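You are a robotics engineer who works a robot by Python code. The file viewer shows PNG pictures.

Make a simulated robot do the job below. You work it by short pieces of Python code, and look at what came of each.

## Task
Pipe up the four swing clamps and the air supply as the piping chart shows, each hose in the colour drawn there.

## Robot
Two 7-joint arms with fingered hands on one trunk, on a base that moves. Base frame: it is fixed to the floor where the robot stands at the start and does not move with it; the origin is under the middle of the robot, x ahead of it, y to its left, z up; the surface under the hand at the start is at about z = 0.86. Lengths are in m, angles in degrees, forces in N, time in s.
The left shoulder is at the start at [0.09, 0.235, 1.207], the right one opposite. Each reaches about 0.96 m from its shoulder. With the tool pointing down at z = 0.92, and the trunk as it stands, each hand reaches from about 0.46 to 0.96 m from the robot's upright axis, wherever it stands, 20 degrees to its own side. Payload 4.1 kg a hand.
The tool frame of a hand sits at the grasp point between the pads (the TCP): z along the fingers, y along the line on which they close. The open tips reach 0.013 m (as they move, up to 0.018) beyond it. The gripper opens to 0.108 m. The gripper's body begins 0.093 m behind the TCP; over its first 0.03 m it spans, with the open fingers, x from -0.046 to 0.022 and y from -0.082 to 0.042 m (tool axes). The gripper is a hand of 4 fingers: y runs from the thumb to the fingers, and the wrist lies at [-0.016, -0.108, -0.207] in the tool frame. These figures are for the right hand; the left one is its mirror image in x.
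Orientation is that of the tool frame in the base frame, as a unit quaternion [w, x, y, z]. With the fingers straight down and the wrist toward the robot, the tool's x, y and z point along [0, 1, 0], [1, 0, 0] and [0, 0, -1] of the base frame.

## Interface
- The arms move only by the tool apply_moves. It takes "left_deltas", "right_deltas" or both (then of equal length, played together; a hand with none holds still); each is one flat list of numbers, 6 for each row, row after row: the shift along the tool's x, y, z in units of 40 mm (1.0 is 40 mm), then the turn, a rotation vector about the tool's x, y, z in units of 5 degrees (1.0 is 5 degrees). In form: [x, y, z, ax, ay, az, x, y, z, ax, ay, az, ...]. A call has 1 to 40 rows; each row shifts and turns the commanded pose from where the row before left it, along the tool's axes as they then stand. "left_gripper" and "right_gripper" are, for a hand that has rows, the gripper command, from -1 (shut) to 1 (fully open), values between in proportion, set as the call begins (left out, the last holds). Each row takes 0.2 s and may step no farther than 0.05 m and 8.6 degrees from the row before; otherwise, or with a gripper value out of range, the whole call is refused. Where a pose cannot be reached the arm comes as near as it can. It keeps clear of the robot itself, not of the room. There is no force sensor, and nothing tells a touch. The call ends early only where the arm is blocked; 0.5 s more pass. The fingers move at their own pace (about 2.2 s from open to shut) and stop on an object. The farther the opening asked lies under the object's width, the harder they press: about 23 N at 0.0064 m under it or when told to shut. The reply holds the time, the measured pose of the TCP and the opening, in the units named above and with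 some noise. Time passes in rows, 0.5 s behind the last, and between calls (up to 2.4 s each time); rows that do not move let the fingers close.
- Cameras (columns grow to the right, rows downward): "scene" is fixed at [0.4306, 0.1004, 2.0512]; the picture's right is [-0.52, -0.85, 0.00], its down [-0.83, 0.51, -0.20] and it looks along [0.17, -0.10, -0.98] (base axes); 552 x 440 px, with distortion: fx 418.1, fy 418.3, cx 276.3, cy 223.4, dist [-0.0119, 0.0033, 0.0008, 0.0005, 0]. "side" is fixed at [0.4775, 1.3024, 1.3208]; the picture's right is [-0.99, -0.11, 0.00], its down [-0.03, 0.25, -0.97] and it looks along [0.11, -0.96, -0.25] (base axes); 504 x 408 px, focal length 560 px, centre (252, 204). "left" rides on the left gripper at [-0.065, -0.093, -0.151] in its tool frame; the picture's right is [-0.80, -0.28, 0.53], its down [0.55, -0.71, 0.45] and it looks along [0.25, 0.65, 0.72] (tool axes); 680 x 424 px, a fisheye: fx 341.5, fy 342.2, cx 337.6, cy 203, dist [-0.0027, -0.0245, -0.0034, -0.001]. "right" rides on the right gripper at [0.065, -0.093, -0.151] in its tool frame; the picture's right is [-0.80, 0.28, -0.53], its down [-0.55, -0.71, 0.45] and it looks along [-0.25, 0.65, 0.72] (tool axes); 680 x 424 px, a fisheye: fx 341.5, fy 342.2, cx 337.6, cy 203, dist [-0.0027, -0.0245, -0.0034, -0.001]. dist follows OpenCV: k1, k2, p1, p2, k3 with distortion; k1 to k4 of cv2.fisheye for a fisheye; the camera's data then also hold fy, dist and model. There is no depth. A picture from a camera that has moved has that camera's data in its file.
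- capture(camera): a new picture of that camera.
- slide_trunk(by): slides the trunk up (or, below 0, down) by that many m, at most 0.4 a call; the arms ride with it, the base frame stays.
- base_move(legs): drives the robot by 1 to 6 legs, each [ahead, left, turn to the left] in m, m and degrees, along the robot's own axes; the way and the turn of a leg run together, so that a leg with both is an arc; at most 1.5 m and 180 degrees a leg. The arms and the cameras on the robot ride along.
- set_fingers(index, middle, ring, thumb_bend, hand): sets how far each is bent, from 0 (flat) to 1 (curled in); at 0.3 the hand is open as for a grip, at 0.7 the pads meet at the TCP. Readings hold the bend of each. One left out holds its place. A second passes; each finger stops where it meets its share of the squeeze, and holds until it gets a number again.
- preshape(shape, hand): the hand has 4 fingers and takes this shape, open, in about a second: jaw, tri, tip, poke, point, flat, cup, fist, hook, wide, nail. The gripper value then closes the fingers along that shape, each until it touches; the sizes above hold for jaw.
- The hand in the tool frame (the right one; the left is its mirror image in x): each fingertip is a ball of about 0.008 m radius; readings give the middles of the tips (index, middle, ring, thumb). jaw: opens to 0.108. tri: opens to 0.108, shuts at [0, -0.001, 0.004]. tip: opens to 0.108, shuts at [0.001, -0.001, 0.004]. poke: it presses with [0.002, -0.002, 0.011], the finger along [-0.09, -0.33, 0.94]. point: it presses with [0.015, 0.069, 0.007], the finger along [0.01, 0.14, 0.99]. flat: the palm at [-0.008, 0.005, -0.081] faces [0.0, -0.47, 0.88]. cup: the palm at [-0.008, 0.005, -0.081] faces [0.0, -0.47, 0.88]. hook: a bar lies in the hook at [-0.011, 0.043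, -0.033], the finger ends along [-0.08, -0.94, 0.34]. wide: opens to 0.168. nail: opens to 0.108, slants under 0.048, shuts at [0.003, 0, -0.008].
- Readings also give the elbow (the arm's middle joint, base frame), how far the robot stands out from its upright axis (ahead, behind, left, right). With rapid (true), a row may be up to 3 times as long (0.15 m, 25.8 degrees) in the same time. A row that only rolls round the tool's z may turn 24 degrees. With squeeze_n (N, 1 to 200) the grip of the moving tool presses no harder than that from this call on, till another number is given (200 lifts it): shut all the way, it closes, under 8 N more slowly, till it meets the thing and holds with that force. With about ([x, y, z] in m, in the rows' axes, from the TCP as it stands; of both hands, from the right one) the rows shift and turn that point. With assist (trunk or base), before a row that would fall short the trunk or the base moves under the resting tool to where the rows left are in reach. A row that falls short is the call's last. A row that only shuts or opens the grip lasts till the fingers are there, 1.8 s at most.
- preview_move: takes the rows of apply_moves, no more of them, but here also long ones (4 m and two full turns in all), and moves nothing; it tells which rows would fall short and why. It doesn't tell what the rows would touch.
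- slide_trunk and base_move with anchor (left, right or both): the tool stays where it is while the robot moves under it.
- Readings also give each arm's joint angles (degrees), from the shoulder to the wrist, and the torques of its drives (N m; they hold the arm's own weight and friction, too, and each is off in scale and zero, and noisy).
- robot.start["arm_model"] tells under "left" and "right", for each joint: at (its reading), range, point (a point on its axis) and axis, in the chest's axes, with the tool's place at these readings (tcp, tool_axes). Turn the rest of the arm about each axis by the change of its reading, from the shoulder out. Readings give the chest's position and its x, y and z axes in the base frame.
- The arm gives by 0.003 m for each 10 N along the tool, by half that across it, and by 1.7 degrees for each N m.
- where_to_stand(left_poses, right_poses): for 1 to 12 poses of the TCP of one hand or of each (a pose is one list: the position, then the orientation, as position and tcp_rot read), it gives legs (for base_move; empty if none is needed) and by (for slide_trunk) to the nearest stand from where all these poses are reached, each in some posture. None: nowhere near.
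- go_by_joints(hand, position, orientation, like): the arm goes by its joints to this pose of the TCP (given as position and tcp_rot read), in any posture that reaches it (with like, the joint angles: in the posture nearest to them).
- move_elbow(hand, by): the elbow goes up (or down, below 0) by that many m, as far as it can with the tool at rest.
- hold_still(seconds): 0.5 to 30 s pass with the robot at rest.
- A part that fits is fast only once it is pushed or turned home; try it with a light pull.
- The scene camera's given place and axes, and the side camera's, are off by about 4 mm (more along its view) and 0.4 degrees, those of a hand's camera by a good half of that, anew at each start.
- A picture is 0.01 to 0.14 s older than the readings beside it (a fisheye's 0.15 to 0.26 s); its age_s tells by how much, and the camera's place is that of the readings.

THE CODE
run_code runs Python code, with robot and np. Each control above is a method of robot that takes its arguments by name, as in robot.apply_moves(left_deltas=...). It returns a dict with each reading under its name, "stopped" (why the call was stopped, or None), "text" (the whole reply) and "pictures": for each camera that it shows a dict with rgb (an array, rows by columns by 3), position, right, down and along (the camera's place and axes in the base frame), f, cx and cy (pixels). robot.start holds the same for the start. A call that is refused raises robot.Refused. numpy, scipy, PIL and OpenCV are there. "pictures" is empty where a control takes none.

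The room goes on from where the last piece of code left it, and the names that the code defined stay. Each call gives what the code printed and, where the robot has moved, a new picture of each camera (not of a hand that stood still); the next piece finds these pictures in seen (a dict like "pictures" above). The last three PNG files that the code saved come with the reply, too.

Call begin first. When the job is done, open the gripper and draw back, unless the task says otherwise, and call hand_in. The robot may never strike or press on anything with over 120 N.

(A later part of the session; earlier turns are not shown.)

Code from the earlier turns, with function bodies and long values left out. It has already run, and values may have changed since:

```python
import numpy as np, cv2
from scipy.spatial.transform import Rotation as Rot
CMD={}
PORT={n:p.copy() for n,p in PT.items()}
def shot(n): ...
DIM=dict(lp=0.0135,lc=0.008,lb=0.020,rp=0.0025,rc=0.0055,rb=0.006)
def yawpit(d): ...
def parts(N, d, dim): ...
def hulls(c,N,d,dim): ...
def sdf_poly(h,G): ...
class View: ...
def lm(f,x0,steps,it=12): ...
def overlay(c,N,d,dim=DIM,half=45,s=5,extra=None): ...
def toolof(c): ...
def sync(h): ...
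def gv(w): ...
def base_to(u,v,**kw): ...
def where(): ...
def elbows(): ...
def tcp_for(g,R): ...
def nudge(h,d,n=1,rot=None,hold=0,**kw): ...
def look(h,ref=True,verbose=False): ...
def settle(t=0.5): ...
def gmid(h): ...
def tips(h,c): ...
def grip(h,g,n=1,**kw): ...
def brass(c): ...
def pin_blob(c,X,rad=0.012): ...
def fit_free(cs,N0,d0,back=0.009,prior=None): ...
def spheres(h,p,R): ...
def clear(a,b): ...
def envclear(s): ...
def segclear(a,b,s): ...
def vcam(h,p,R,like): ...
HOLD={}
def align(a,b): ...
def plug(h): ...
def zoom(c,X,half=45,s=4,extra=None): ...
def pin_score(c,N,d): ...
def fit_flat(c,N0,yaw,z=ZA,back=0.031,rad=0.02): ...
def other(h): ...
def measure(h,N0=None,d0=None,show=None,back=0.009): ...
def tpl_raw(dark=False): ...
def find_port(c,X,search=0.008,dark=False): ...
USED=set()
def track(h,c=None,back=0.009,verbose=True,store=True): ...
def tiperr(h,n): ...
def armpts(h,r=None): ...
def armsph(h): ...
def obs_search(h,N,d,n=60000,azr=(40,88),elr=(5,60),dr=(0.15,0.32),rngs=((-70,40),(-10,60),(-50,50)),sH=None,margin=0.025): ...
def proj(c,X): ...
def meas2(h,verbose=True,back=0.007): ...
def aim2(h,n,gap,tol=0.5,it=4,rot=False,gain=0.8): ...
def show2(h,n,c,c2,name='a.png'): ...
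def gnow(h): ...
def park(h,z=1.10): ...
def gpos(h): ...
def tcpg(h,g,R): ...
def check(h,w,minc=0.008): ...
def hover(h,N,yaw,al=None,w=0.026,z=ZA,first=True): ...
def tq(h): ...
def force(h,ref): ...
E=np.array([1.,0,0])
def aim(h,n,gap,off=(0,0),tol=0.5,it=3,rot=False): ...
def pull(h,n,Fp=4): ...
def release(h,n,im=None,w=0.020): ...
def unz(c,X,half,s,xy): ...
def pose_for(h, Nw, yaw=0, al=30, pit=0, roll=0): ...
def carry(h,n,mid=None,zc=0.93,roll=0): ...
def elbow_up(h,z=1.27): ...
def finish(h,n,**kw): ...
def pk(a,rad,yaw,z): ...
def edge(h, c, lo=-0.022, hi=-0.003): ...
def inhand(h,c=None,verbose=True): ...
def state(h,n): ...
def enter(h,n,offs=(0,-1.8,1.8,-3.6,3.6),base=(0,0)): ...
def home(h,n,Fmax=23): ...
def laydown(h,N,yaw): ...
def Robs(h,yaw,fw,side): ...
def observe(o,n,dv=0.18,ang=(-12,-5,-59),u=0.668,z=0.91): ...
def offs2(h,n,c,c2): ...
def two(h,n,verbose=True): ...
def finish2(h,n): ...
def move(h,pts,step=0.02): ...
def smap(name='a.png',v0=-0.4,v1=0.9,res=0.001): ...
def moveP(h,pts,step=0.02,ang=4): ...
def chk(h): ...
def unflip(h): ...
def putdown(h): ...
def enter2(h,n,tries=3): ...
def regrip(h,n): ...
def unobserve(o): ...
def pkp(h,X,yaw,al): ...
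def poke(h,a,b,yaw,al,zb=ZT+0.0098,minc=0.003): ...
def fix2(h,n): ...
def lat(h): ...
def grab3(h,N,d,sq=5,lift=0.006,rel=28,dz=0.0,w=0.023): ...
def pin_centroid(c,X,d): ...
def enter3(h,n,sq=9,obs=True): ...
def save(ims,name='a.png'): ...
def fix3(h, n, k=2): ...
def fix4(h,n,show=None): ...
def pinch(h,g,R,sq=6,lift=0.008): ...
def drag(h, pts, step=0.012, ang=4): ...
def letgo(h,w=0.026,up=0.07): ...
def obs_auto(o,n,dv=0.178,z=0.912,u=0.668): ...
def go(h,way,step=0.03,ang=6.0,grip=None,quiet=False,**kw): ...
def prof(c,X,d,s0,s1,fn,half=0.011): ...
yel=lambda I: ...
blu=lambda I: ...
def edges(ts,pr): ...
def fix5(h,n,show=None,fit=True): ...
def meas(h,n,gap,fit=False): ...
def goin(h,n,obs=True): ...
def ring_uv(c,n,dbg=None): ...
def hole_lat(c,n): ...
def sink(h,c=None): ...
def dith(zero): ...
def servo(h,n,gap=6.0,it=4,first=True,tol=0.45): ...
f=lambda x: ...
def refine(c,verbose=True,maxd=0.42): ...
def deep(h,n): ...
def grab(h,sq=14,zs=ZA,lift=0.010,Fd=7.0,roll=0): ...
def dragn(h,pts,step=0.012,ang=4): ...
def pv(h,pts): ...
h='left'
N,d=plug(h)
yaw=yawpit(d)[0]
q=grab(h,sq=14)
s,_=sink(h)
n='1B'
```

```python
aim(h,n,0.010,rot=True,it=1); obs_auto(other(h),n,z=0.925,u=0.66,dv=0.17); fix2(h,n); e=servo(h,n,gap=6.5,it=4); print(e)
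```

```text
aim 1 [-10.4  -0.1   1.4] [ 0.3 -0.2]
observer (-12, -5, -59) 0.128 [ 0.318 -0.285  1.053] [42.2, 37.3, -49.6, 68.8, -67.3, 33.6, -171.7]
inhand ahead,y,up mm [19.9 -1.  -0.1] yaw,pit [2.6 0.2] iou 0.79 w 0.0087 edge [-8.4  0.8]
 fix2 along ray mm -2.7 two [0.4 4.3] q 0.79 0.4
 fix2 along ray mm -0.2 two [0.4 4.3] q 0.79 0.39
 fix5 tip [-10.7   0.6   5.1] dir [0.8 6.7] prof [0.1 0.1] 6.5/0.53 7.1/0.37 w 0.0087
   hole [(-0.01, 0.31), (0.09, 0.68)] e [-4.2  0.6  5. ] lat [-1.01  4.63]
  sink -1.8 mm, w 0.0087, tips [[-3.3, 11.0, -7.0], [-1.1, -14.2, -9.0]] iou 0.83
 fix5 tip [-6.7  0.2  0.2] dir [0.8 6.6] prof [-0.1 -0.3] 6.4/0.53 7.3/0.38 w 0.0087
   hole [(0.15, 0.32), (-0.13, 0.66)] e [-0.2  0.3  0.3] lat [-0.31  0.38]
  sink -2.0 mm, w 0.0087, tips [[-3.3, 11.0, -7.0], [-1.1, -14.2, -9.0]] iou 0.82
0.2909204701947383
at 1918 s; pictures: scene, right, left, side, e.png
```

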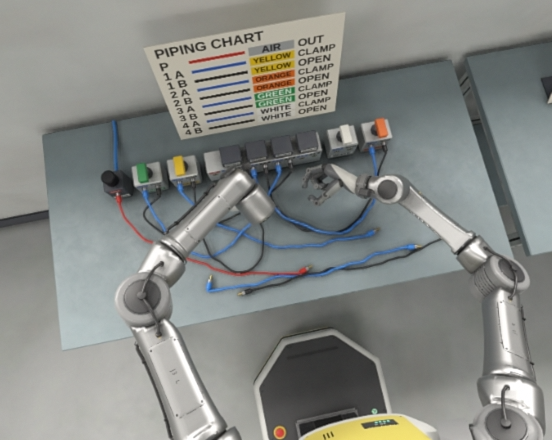

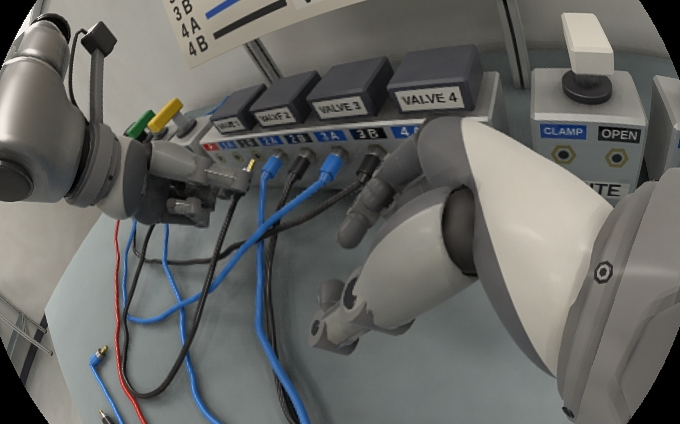

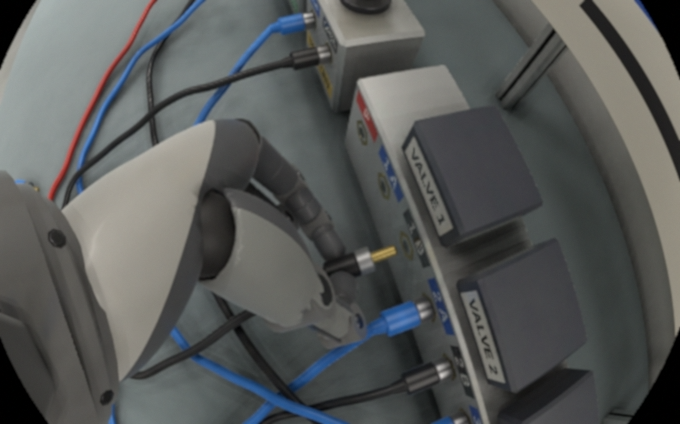

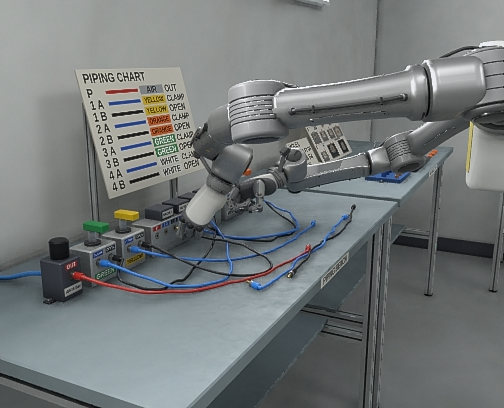

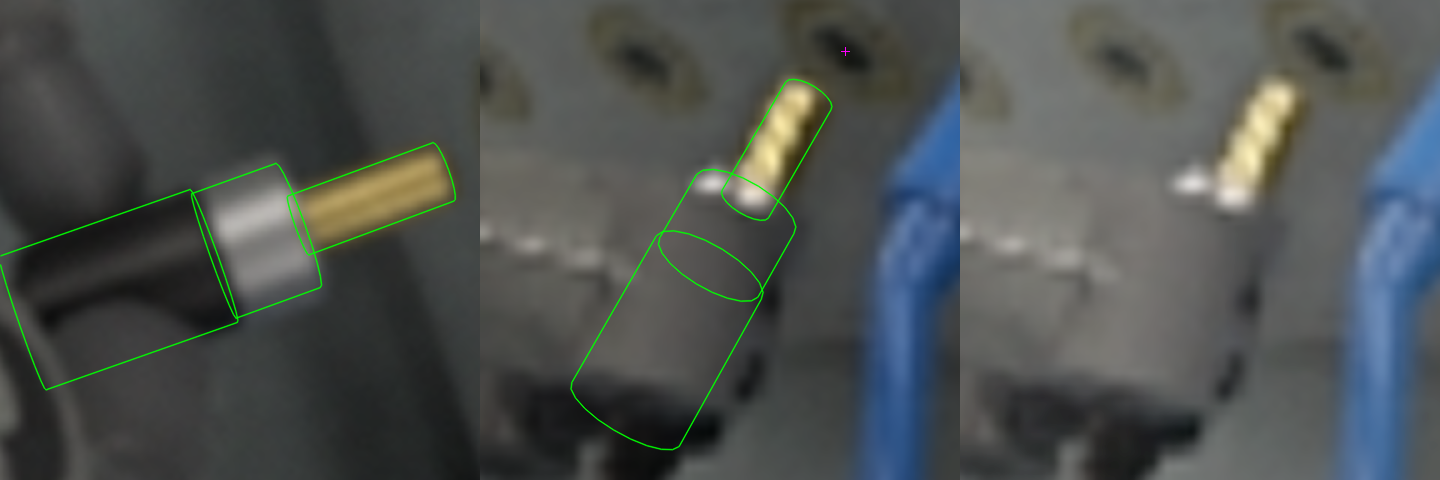

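```python
aim(h,n,0.009,rot=True,it=1); e=servo(h,n,gap=6.5,it=4); print(e)
if e<0.9:
    ok=goin(h,n); print(ok)
```

```text
aim 1 [-9.6  1.1  0.3] [-0.1  0.3]
 fix5 tip [-9.7  1.5  1.5] dir [0.8 0.8] prof [ 0.1 -0.2] 6.5/0.53 6.7/0.39 w 0.0087
   hole [(0.26, 0.11), (0.2, 0.6)] e [-3.2  1.6  1.3] lat [-1.65  1.89]
  sink -2.9 mm, w 0.0087, tips [[-3.3, 11.0, -7.0], [-1.4, -13.0, -8.8]] iou 0.83
 fix5 tip [-7.4 -0.1  0.5] dir [0.8 0.8] prof [ 0. -1.] 6.6/0.52 7.0/0.41 w 0.0087
   hole [(-1.36, 0.13), (-0.37, 0.67)] e [-0.9 -0.2  1. ] lat [0.1  0.75]
  sink -2.9 mm, w 0.0087, tips [[-3.3, 11.0, -7.0], [-1.4, -13.0, -8.8]] iou 0.79
 fix5 tip [-6.8 -0.4  0.3] dir [0.8 0.8] prof [-0.  0.] 6.7/0.52 7.0/0.43 w 0.0087
   hole [(-2.21, 0.14), (-0.29, 0.63)] e [-0.3 -0.4  0.6] lat [0.38 0.35]
  sink -2.9 mm, w 0.0087, tips [[-3.3, 11.0, -7.0], [-1.4, -13.0, -8.8]] iou 0.8
0.6492294522480302
  in [ 0.4 -0.2  1.6] F [-0.1  0.2  0.7] slip 0.0 depth 0.4 w 0.0087
  in [ 1.1 -0.3  1.2] F [0.3 0.3 0.5] slip 0.0 depth 1.1 w 0.0087
  in [2.6 0.  0.2] F [0.7 0.  1.8] slip 0.2 depth 2.4 w 0.0096
  in [ 4.   0.1 -0. ] F [2.4 0.3 1. ] slip 0.6 depth 3.4 w 0.0097
True
at 1929 s; pictures: scene, left, side, e.png, c.png
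```

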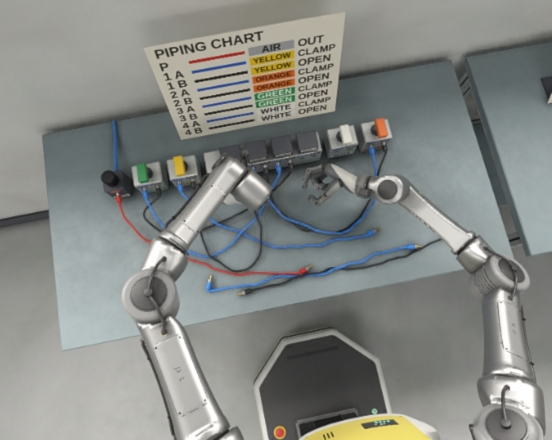

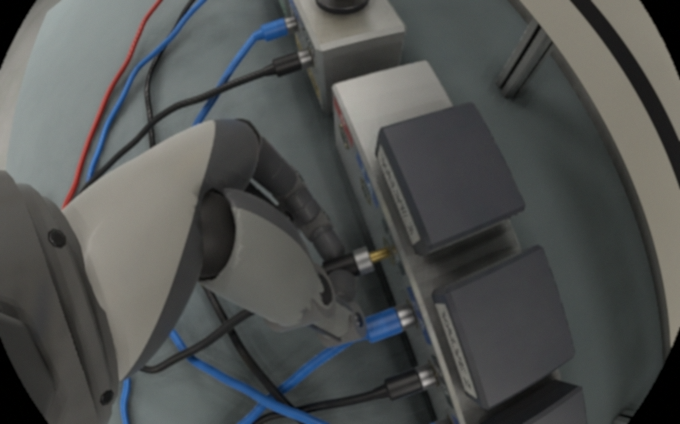

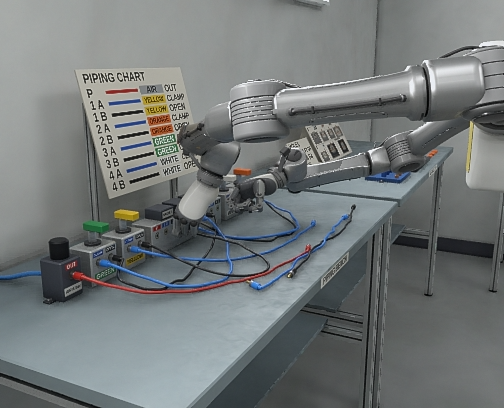

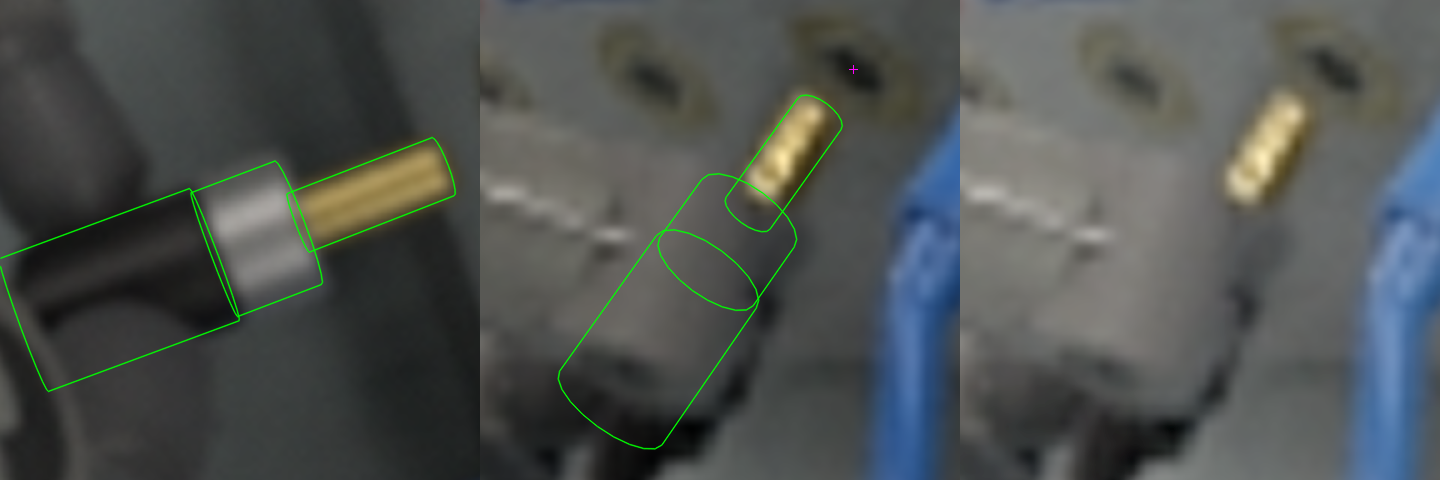

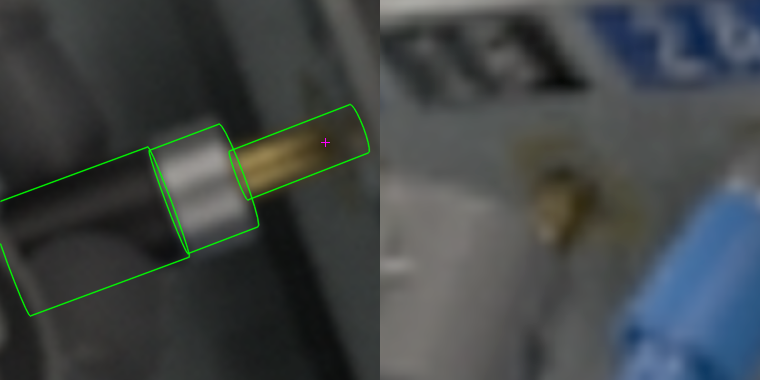

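```python
ok=deep(h,n); print(ok,USED)
```

```text
in [ 5.5 -0.1 -0.1] F [ 5.7 -1.7  1.8] slip 0.8 depth 4.7 w 0.009
  in [7.8 0.8 1.3] F [ 7.3 -0.8  0.4] slip 0.2 depth 7.6 w 0.009
  half [7.5 1.  1.3] F [ 7.3 -0.8  0.4] slip 0.2 depth 7.3 w 0.009
regrip g [-18.6  -0.4   1.3] depth 7.0 F [-1.1  0.5  0.4] w 0.0087
 push 0 [ 7.5  0.5 -0.3] F [3.5 0.4 0.8] slip 0.4 depth 7.1 0.73 w 0.0088
 push 1 [ 9.1  0.6 -0.8] F [7.4 0.4 0.8] slip 0.8 depth 8.3 0.74 w 0.0091
 push 2 [ 9.7 -0.8 -1.8] F [10.4  0.1  0.7] slip 1.0 depth 8.7 0.74 w 0.0088
 push 3 [10.1 -1.  -2. ] F [12.  0.  0.] slip 1.4 depth 8.7 0.72 w 0.0092
 push 4 [15.5 -1.5 -0.5] F [10.3  0.3 -0.4] slip 1.2 depth 14.3 0.7 w 0.0088
 push 5 [15.2 -0.9  0.5] F [14.7 -1.2  0.8] slip 1.4 depth 13.8 0.7 w 0.0091
 push 6 [15.7 -1.2 -0.4] F [19.2 -1.5 -0.2] slip 2.0 depth 13.7 0.68 w 0.0101
 pull [12.6  0.6  0.1] F [-7.9 -0.6 -2.5]
DONE 1B
True {'YO', '2A', 'OC', '3A', 'GC', 'GO', '1B', 'AIR', '2B', 'OO', '3B', 'YC'}
at 1962 s; pictures: scene, left, side, c.png, a.png, b.png
```

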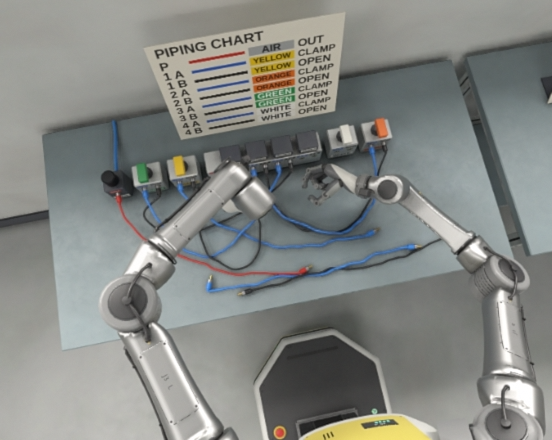

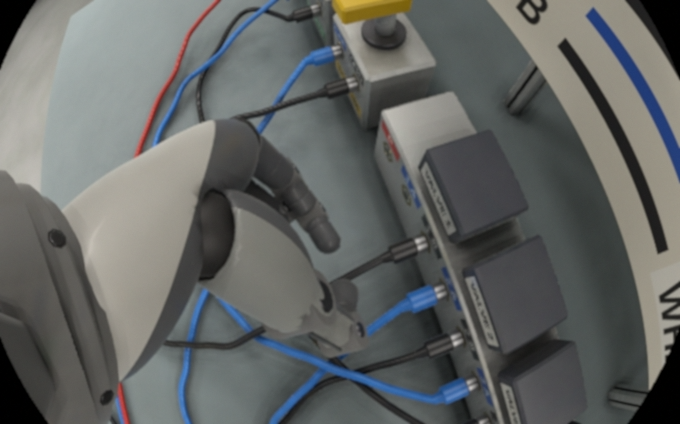

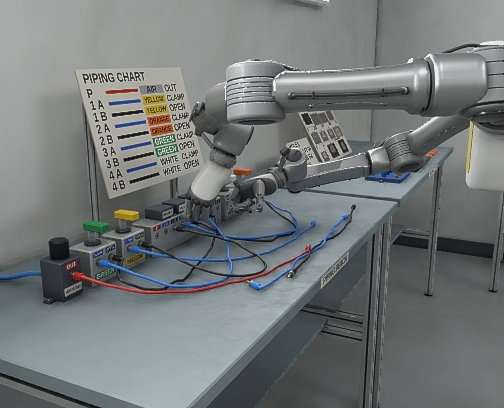

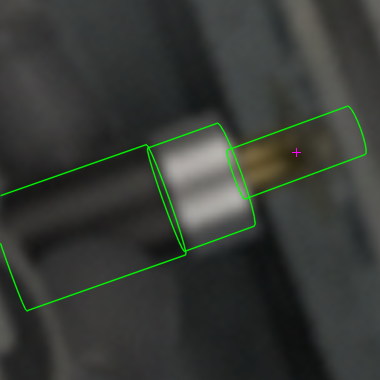

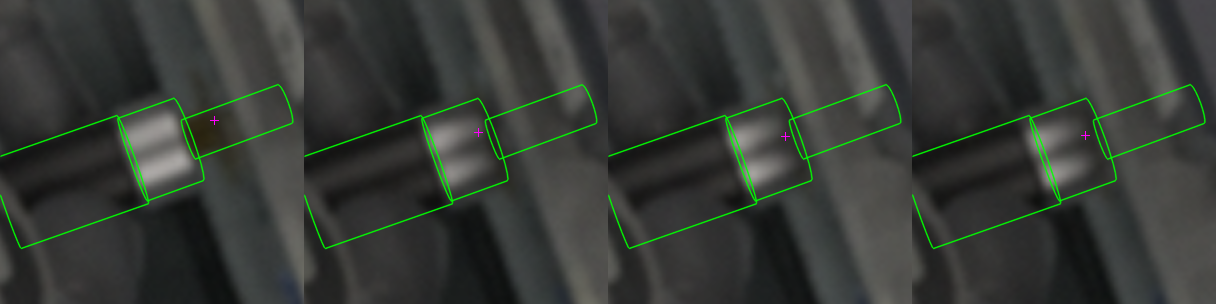

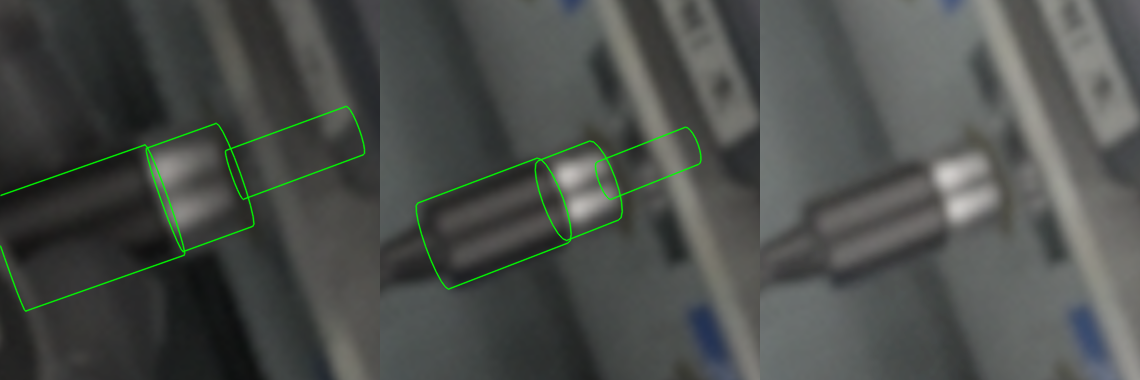

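```python
unobserve('right'); park('left'); unflip('right'); unflip('left'); elbow_up('right'); elbow_up('left'); smap()
```

```text
parked right [ 0.534 -0.172  1.096] [ 0.218 -0.447  1.345] [70.4, 87.2, -62.8, 118.0, -109.5, 64.3, -125.1]
parked left [0.535 0.43  1.102] [0.221 0.698 1.402] [94.7, 87.4, -91.9, 117.8, -107.9, 55.7, -120.5]
at 1969 s; pictures: scene, right, left, side, a.png
```

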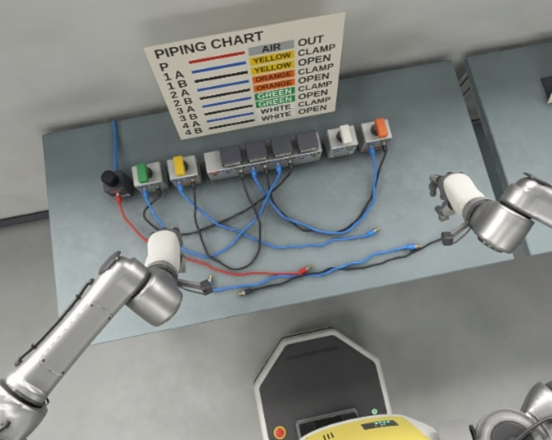

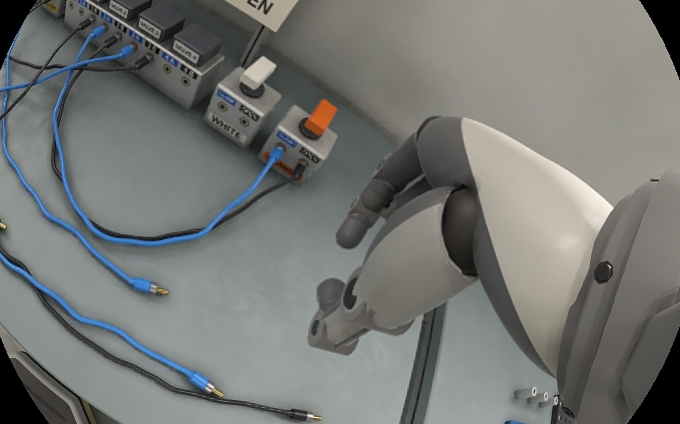

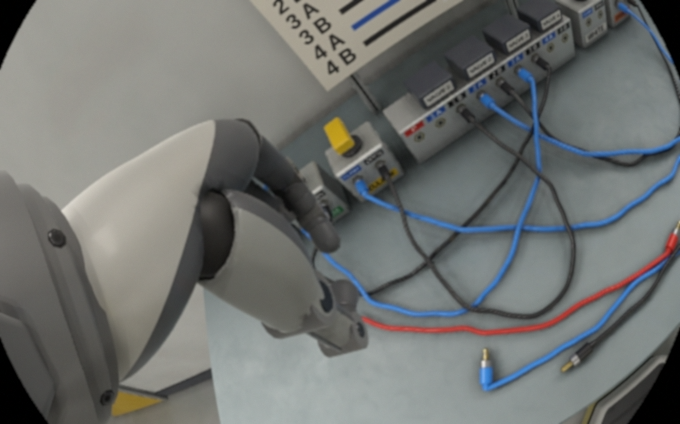

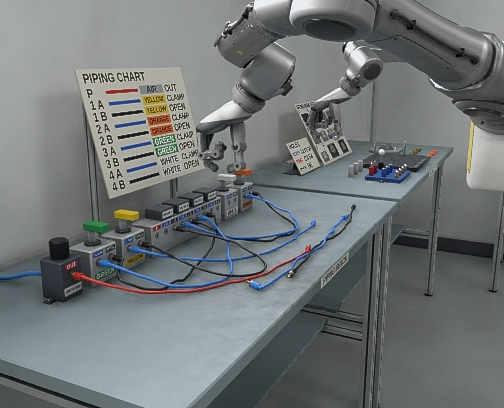

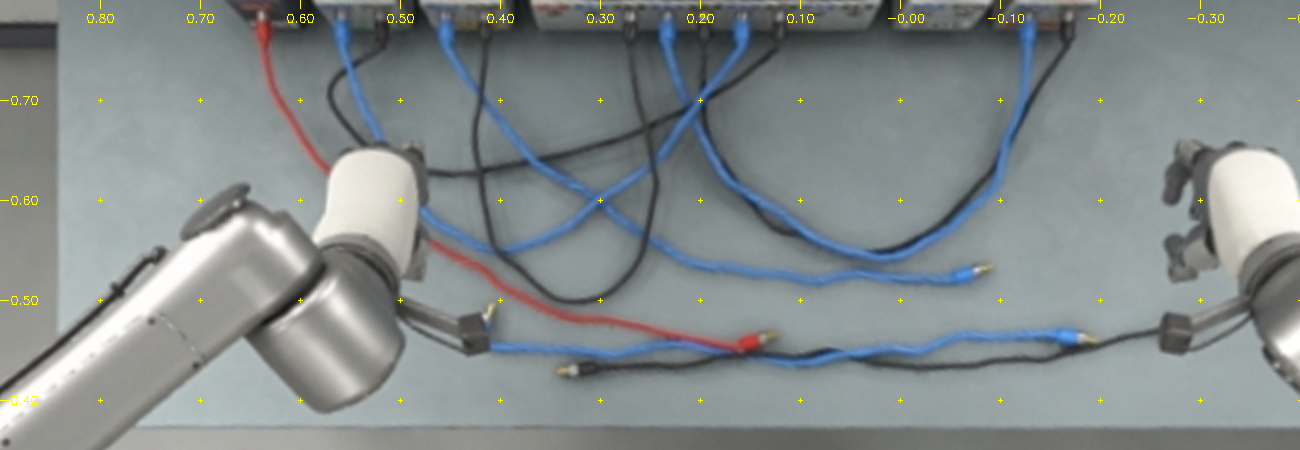

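```python
look('right',False); p,R=CMD['right']; go('right',[(p+[-0.02,-0.14,0.02],R)],step=0.04,quiet=True)
base_to(-0.04,0.16)
h='left'; hover(h,[0.527,-0.078],-78,al=30,w=0.021)
```

```text
base [-0.038  0.159  0.1  ]
far fit [ 0.5267 -0.0821  0.8672] -73.2 0.51
near fit [ 0.5265 -0.0823  0.8672] -74.5 0.64 elbow [0.411 0.329 1.167] [76.3, 7.7, -85.1, 84.9, -152.8, 71.9, -47.0]
at 1980 s; pictures: scene, right, left, side, a.png
```

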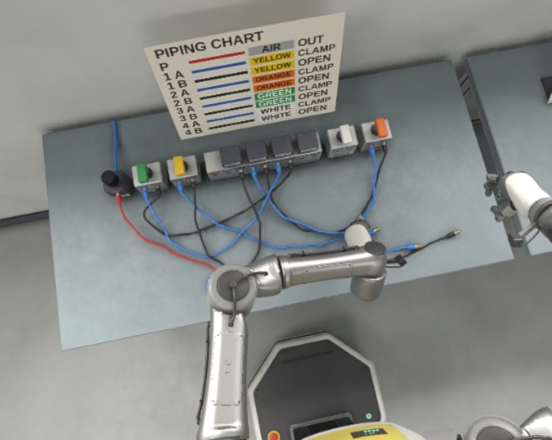

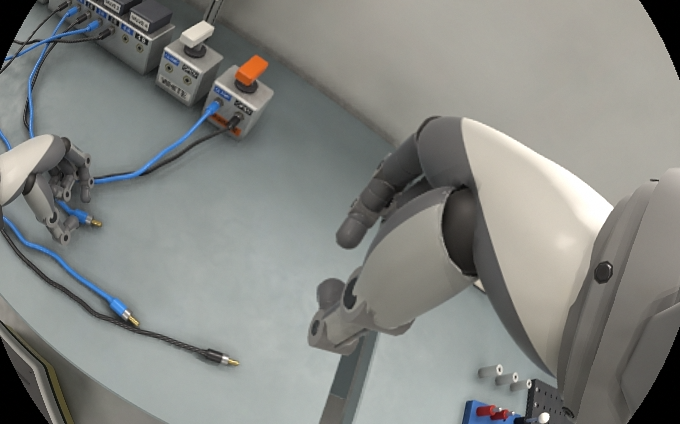

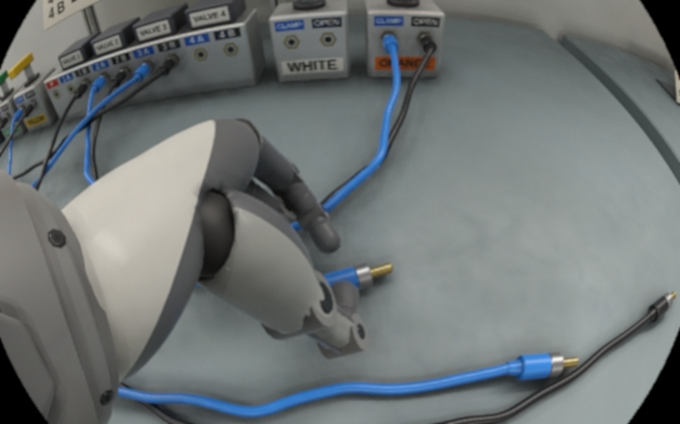

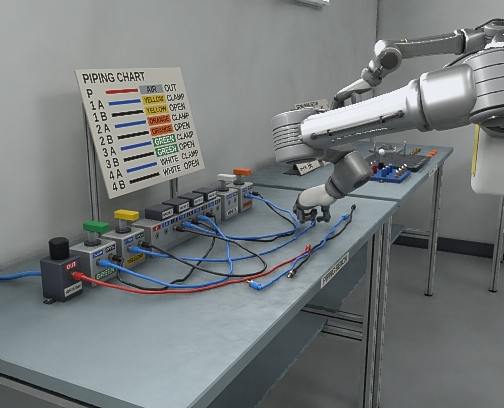

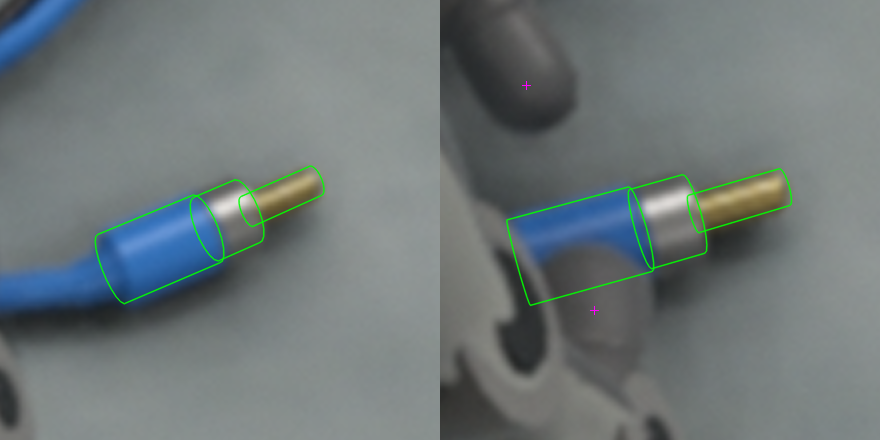

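```python
q=grab(h,sq=14); s,_=sink(h); n='1A'
if q>0.45 and s>-6:
    carry(h,n,mid=[[0.60,-0.05,0.925,-60],[0.665,0.08,0.935,-35],[0.68,0.22,0.94,-10]],zc=0.93,roll=25); sink(h)
```

```text
down [-0.5 -0.4  2.1] F [ 0.2 -0.8 -7.7]
shut w 0.0109 [-0.4 -0.9  1.7]
inhand ahead,y,up mm [18.2  0.1  0. ] yaw,pit [-1.9 -0.2] iou 0.63 w 0.0106 edge [-7.8  1.2]
  sink -0.5 mm, w 0.0106, tips [[-2.7, 12.0, -8.4], [-1.0, -13.3, -8.9]] iou 0.64
  sink -0.5 mm, w 0.0106, tips [[-2.7, 12.0, -8.4], [-1.0, -13.3, -8.9]] iou 0.63
left ['P', '1A'] shift mm [-1.3  1.8  0.1] deg [ 0.03 -0.05 -0.02] res 0.09
inhand ahead,y,up mm [18.3 -0.6 -0.1] yaw,pit [-1.9 -0.2] iou 0.71 w 0.0093 edge [-7.8  1.1]
tip [-10.   -2.    0.5] [0.401 0.516 1.174] [66.9, 34.3, -64.7, 68.3, -132.9, 80.8, -24.4]
  sink -1.8 mm, w 0.0093, tips [[-2.7, 12.0, -8.4], [-1.0, -13.3, -8.9]] iou 0.71
at 1992 s; pictures: scene, left, side, b.png, c.png
```

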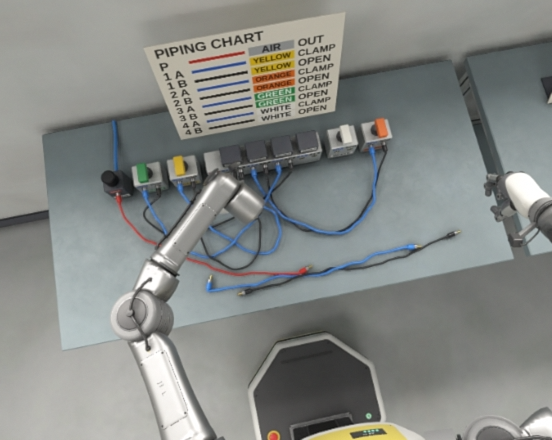

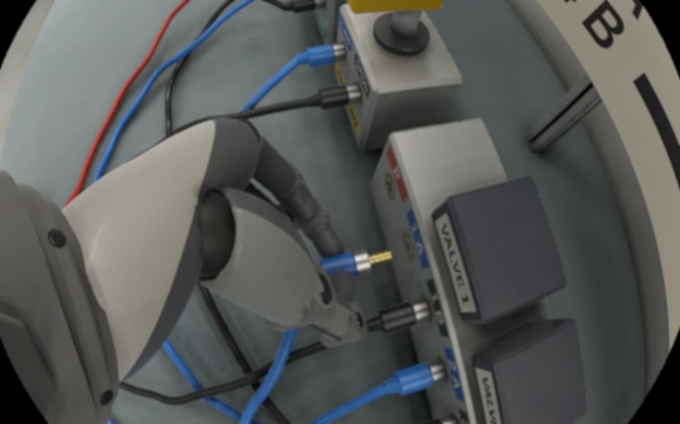

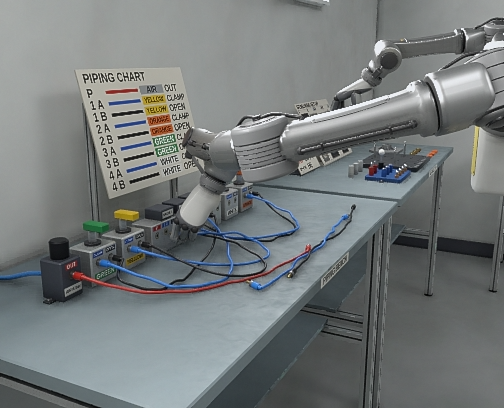

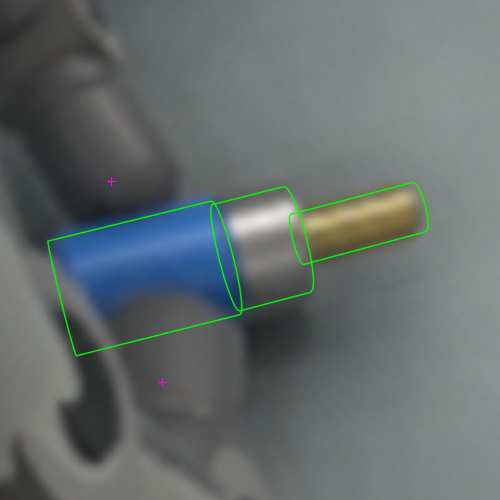

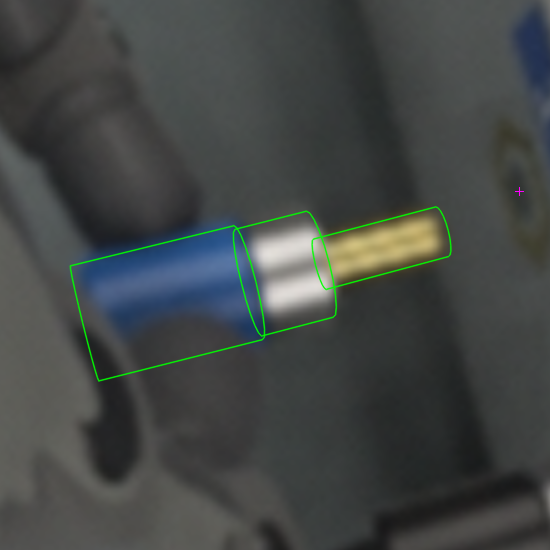

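```python
elbow_up(h,1.25)
aim(h,n,0.010,rot=True,it=1); obs_auto(other(h),n,z=0.925,u=0.66,dv=0.17); fix2(h,n); e=servo(h,n,gap=6.5,it=4); print(e,np.round(yawpit(plug(h)[1]),1))
```

```text
elbow [0.42  0.5   1.253] [81.3, 35.7, -92.3, 66.5, -113.5, 67.2, -15.8]
  aim 1 [-10.5   0.8  -0.9] [0.  0.2]
observer (-12, -5, -59) 0.128 [ 0.315 -0.245  1.05 ] [42.6, 34.8, -47.0, 65.8, -69.3, 35.6, -172.2]
inhand ahead,y,up mm [18.1 -0.9 -0.1] yaw,pit [-2.9 -0.2] iou 0.71 w 0.0096 edge [-7.8  1.1]
 fix2 along ray mm 3.8 two [ 1.1 -4.7] q 0.71 0.42
 fix2 along ray mm 0.2 two [ 1.  -4.8] q 0.71 0.42
 fix5 tip [-11.4   1.1  -5.5] dir [-0.  -7.3] prof [ 0.2 -0.5] 6.7/0.46 6.2/0.41 w 0.0096
   hole [(0.49, 0.29), (0.04, 0.63)] e [-4.9  1.6 -5.8] lat [-1.06 -4.28]
  sink -2.1 mm, w 0.0096, tips [[-2.7, 12.0, -8.4], [-1.1, -12.9, -9.4]] iou 0.73
 fix5 tip [-6.8 -0.4  1.6] dir [-0.1 -7.3] prof [-0.1  1. ] 6.6/0.46 6.0/0.39 w 0.0098
   hole [(-0.05, 0.28), (0.97, 0.67)] e [-0.3 -0.3  0.5] lat [0.27 0.27]
  sink -2.3 mm, w 0.0098, tips [[-2.7, 12.0, -8.4], [-1.1, -12.9, -9.4]] iou 0.7
0.4928852751256221 [-0.1 -7.3]
at 2001 s; pictures: scene, right, left, side, e.png
```

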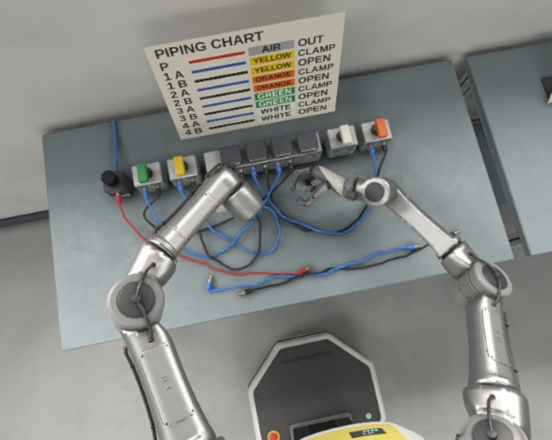

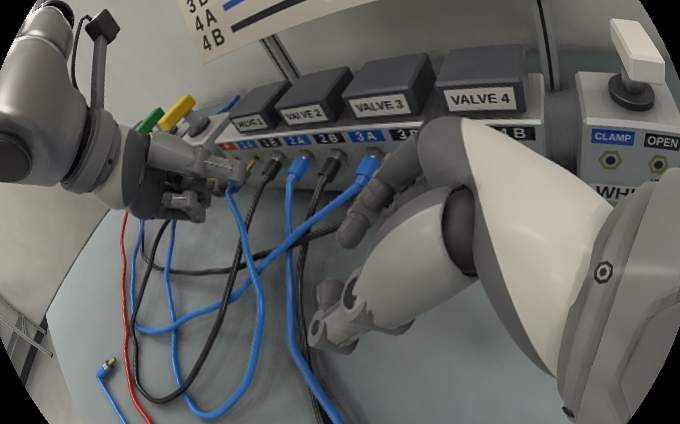

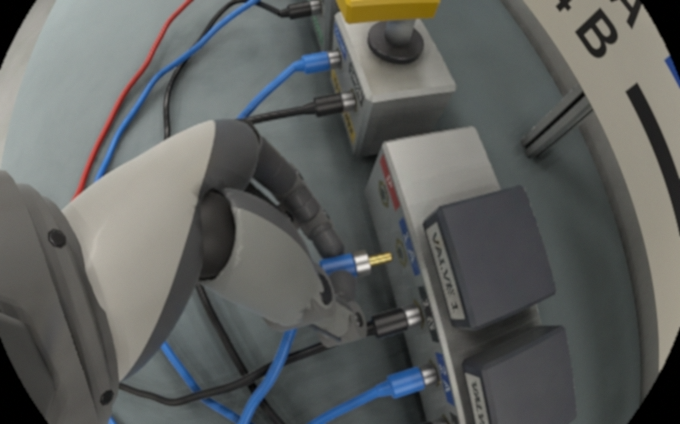

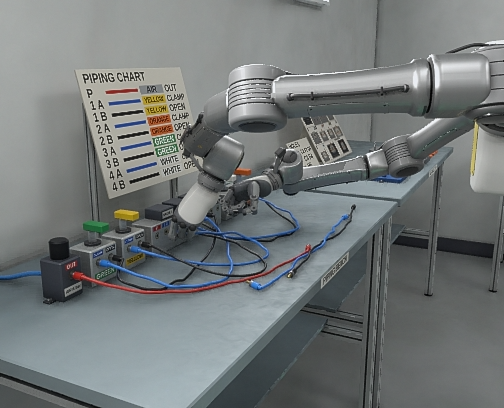

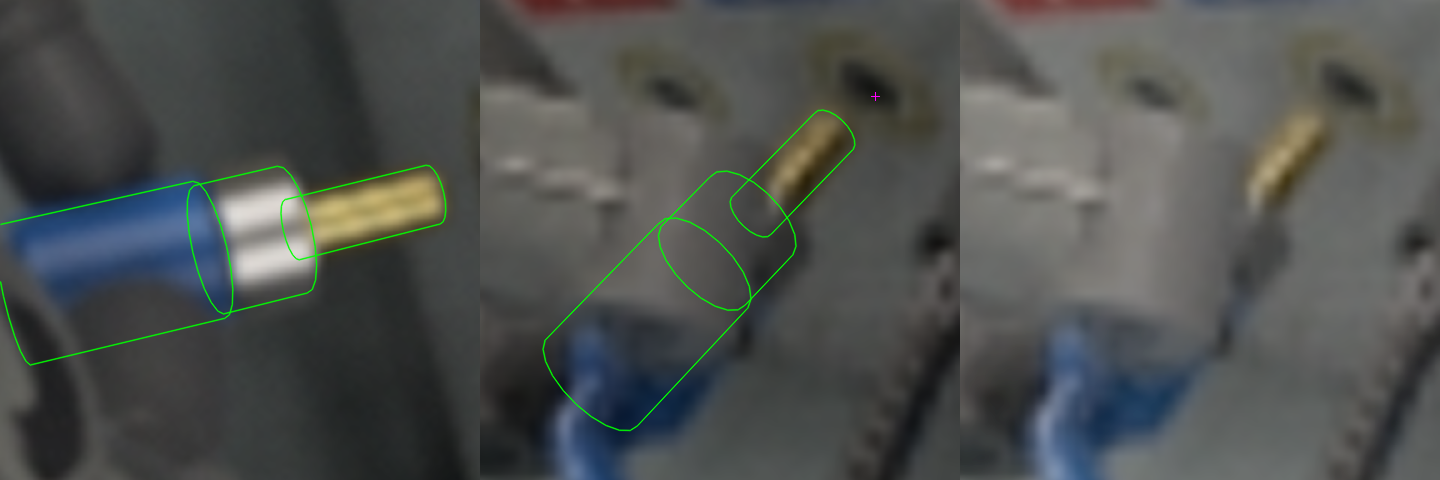

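```python
def level(h,n,frac=0.65,gap=0.009):
    N,d=plug(h); Rr=Rot.from_rotvec(Rot.from_matrix(align(d,E)).as_rotvec()*frac).as_matrix(); R=Rr@CMD[h][1]
    tip=PORT[n]+[-gap,0,0]; p=tip-R@(HOLD[h][0]+HOLD[h][1]*DIM['lp'])
    go(h,[(p,R)],step=0.005,ang=3,quiet=True); settle(); look(h); print(' level',tiperr(h,n).round(1),np.round(yawpit(plug(h)[1]),1))
level(h,n); e=servo(h,n,gap=6.5,it=4); print(e)
if e<0.9:
    ok=goin(h,n); print(ok)
```

```text
level [-9.2  0.1 -1.3] [-0.1 -2.7]
 fix5 tip [-8.9  0.2 -2.4] dir [-0.1 -2.7] prof [ 0.1 -0.2] 6.7/0.42 6.8/0.42 w 0.0098
   hole [(0.23, 0.39), (0.08, 0.66)] e [-2.4  0.4 -2.6] lat [-0.17 -2.08]
  sink -2.2 mm, w 0.0098, tips [[-2.7, 12.0, -8.4], [-1.1, -12.9, -9.4]] iou 0.72
 fix5 tip [-6.9 -0.5  0.4] dir [-0.1 -2.7] prof [ 0.1 -1. ] 6.6/0.43 6.6/0.42 w 0.0098
   hole [(0.02, 0.42), (-0.27, 0.69)] e [-0.4 -0.5  0.7] lat [0.39 0.43]
  sink -2.2 mm, w 0.0098, tips [[-2.7, 12.0, -8.4], [-1.1, -12.9, -9.4]] iou 0.71
0.7477545065229512
  in [ 0.4 -1.1 -0.8] F [-0.1  0.3  0.7] slip 0.2 depth 0.2 w 0.0098
  in [ 1.6 -0.6  0.5] F [-0.1 -0.1  1.1] slip 0.2 depth 1.4 w 0.0098
  in [ 3.8 -0.5 -0.3] F [ 2.3 -0.5  0.6] slip 0.8 depth 3.0 w 0.0096
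True
at 2008 s; pictures: scene, left, side, e.png, c.png
```

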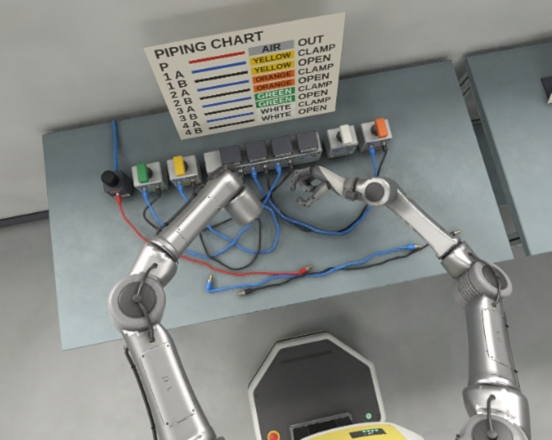

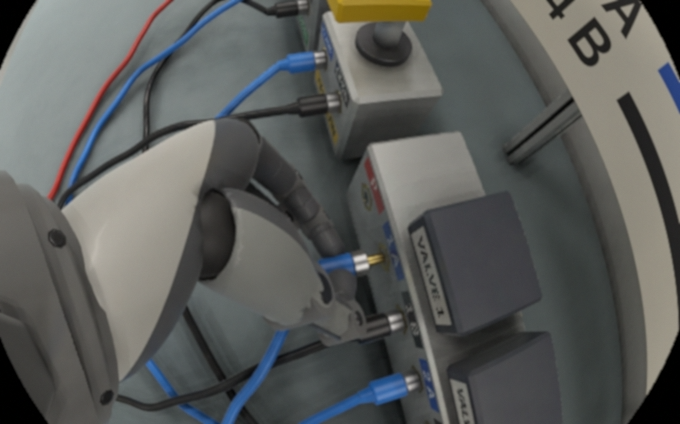

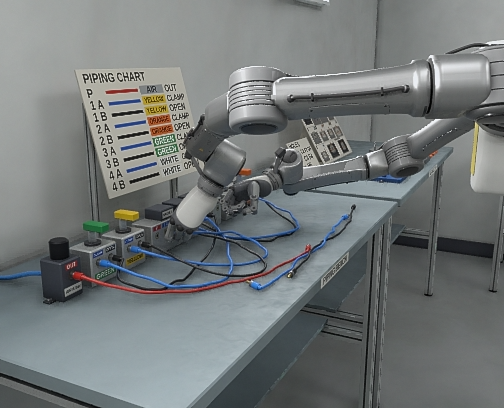

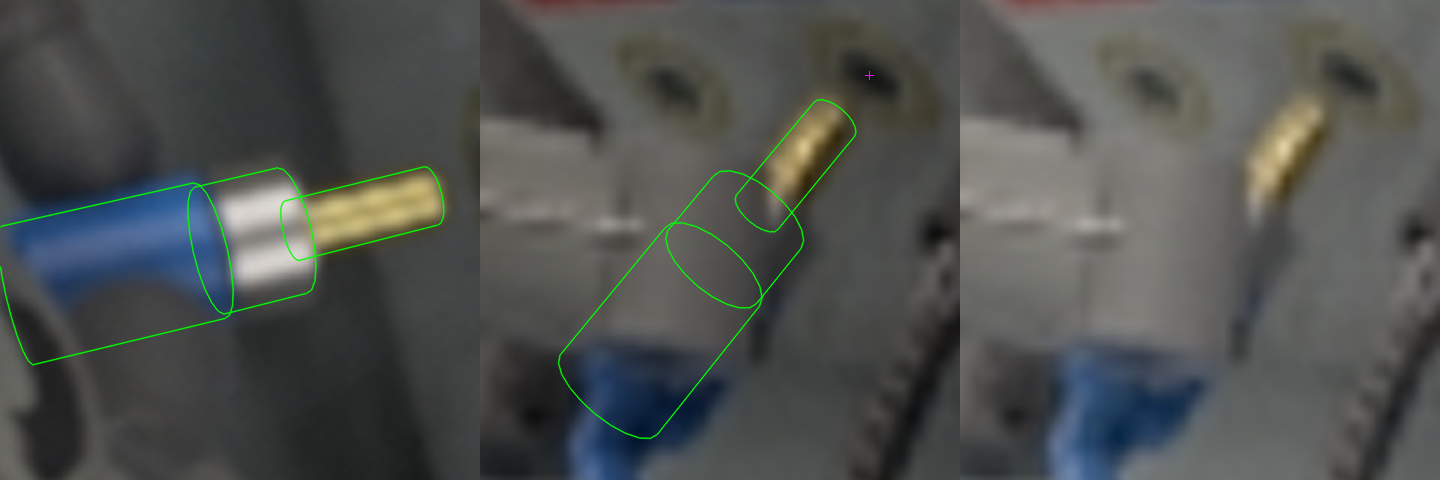

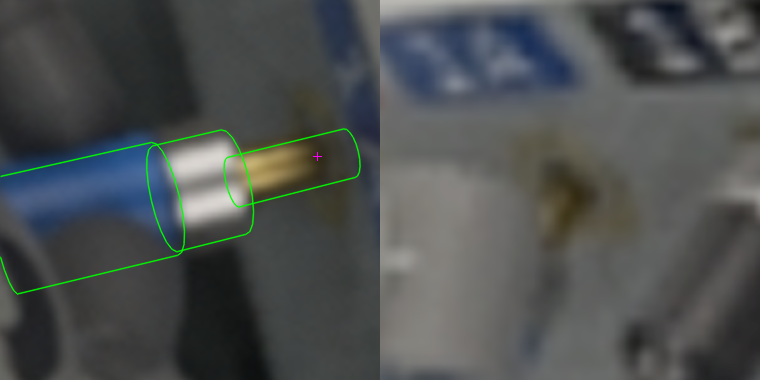

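```python
ok=deep(h,n); print(ok,USED)
```

```text
in [ 5.  -0.  -0.2] F [ 3.5 -0.4  0.8] slip 0.8 depth 4.2 w 0.0099
  in [ 6.6 -0.5  0.1] F [ 2.7 -0.4  0.7] slip 0.8 depth 5.8 w 0.0098
  in [ 8.4 -0.7  0. ] F [ 4.8 -0.8  0.5] slip 1.2 depth 7.2 w 0.0096
  half [ 8.4 -0.7  0.1] F [ 4.8 -0.8  0.5] slip 1.0 depth 7.4 w 0.0096
regrip g [-20.    0.3  -0.7] depth 7.7 F [2.7 1.1 1.9] w 0.0083
 push 0 [ 8.3  0.1 -0.1] F [9.2 1.2 0.2] slip 0.4 depth 7.9 1.02 w 0.0089
 push 1 [ 9.2 -0.1  0. ] F [15.   0.6  2.4] slip 1.0 depth 8.2 1.06 w 0.0091
 push 2 [10.5 -0.4 -0.2] F [16.3  0.8  3.1] slip 1.2 depth 9.3 1.03 w 0.009
 push 3 [11.4 -0.7 -0.5] F [17.3  0.5  2.4] slip 1.4 depth 10.0 1.06 w 0.0092
 push 4 [15.1 -0.3 -0.7] F [13.3  1.1  2.9] slip 1.0 depth 14.1 0.96 w 0.0087
 push 5 [15.5 -0.3 -0.4] F [16.5  1.9  4.3] slip 1.4 depth 14.1 1.01 w 0.0091
 push 6 [15.8 -1.   0.1] F [21.5  1.   3.4] slip 1.8 depth 14.0 0.95 w 0.0098
 pull [13.4 -0.5 -0.6] F [-5.8  1.3  0.9]
DONE 1A
True {'YO', '2A', 'OC', '3A', 'GC', 'GO', '1B', 'AIR', '2B', '1A', 'OO', '3B', 'YC'}
at 2041 s; pictures: scene, left, side, c.png, a.png, b.png
```

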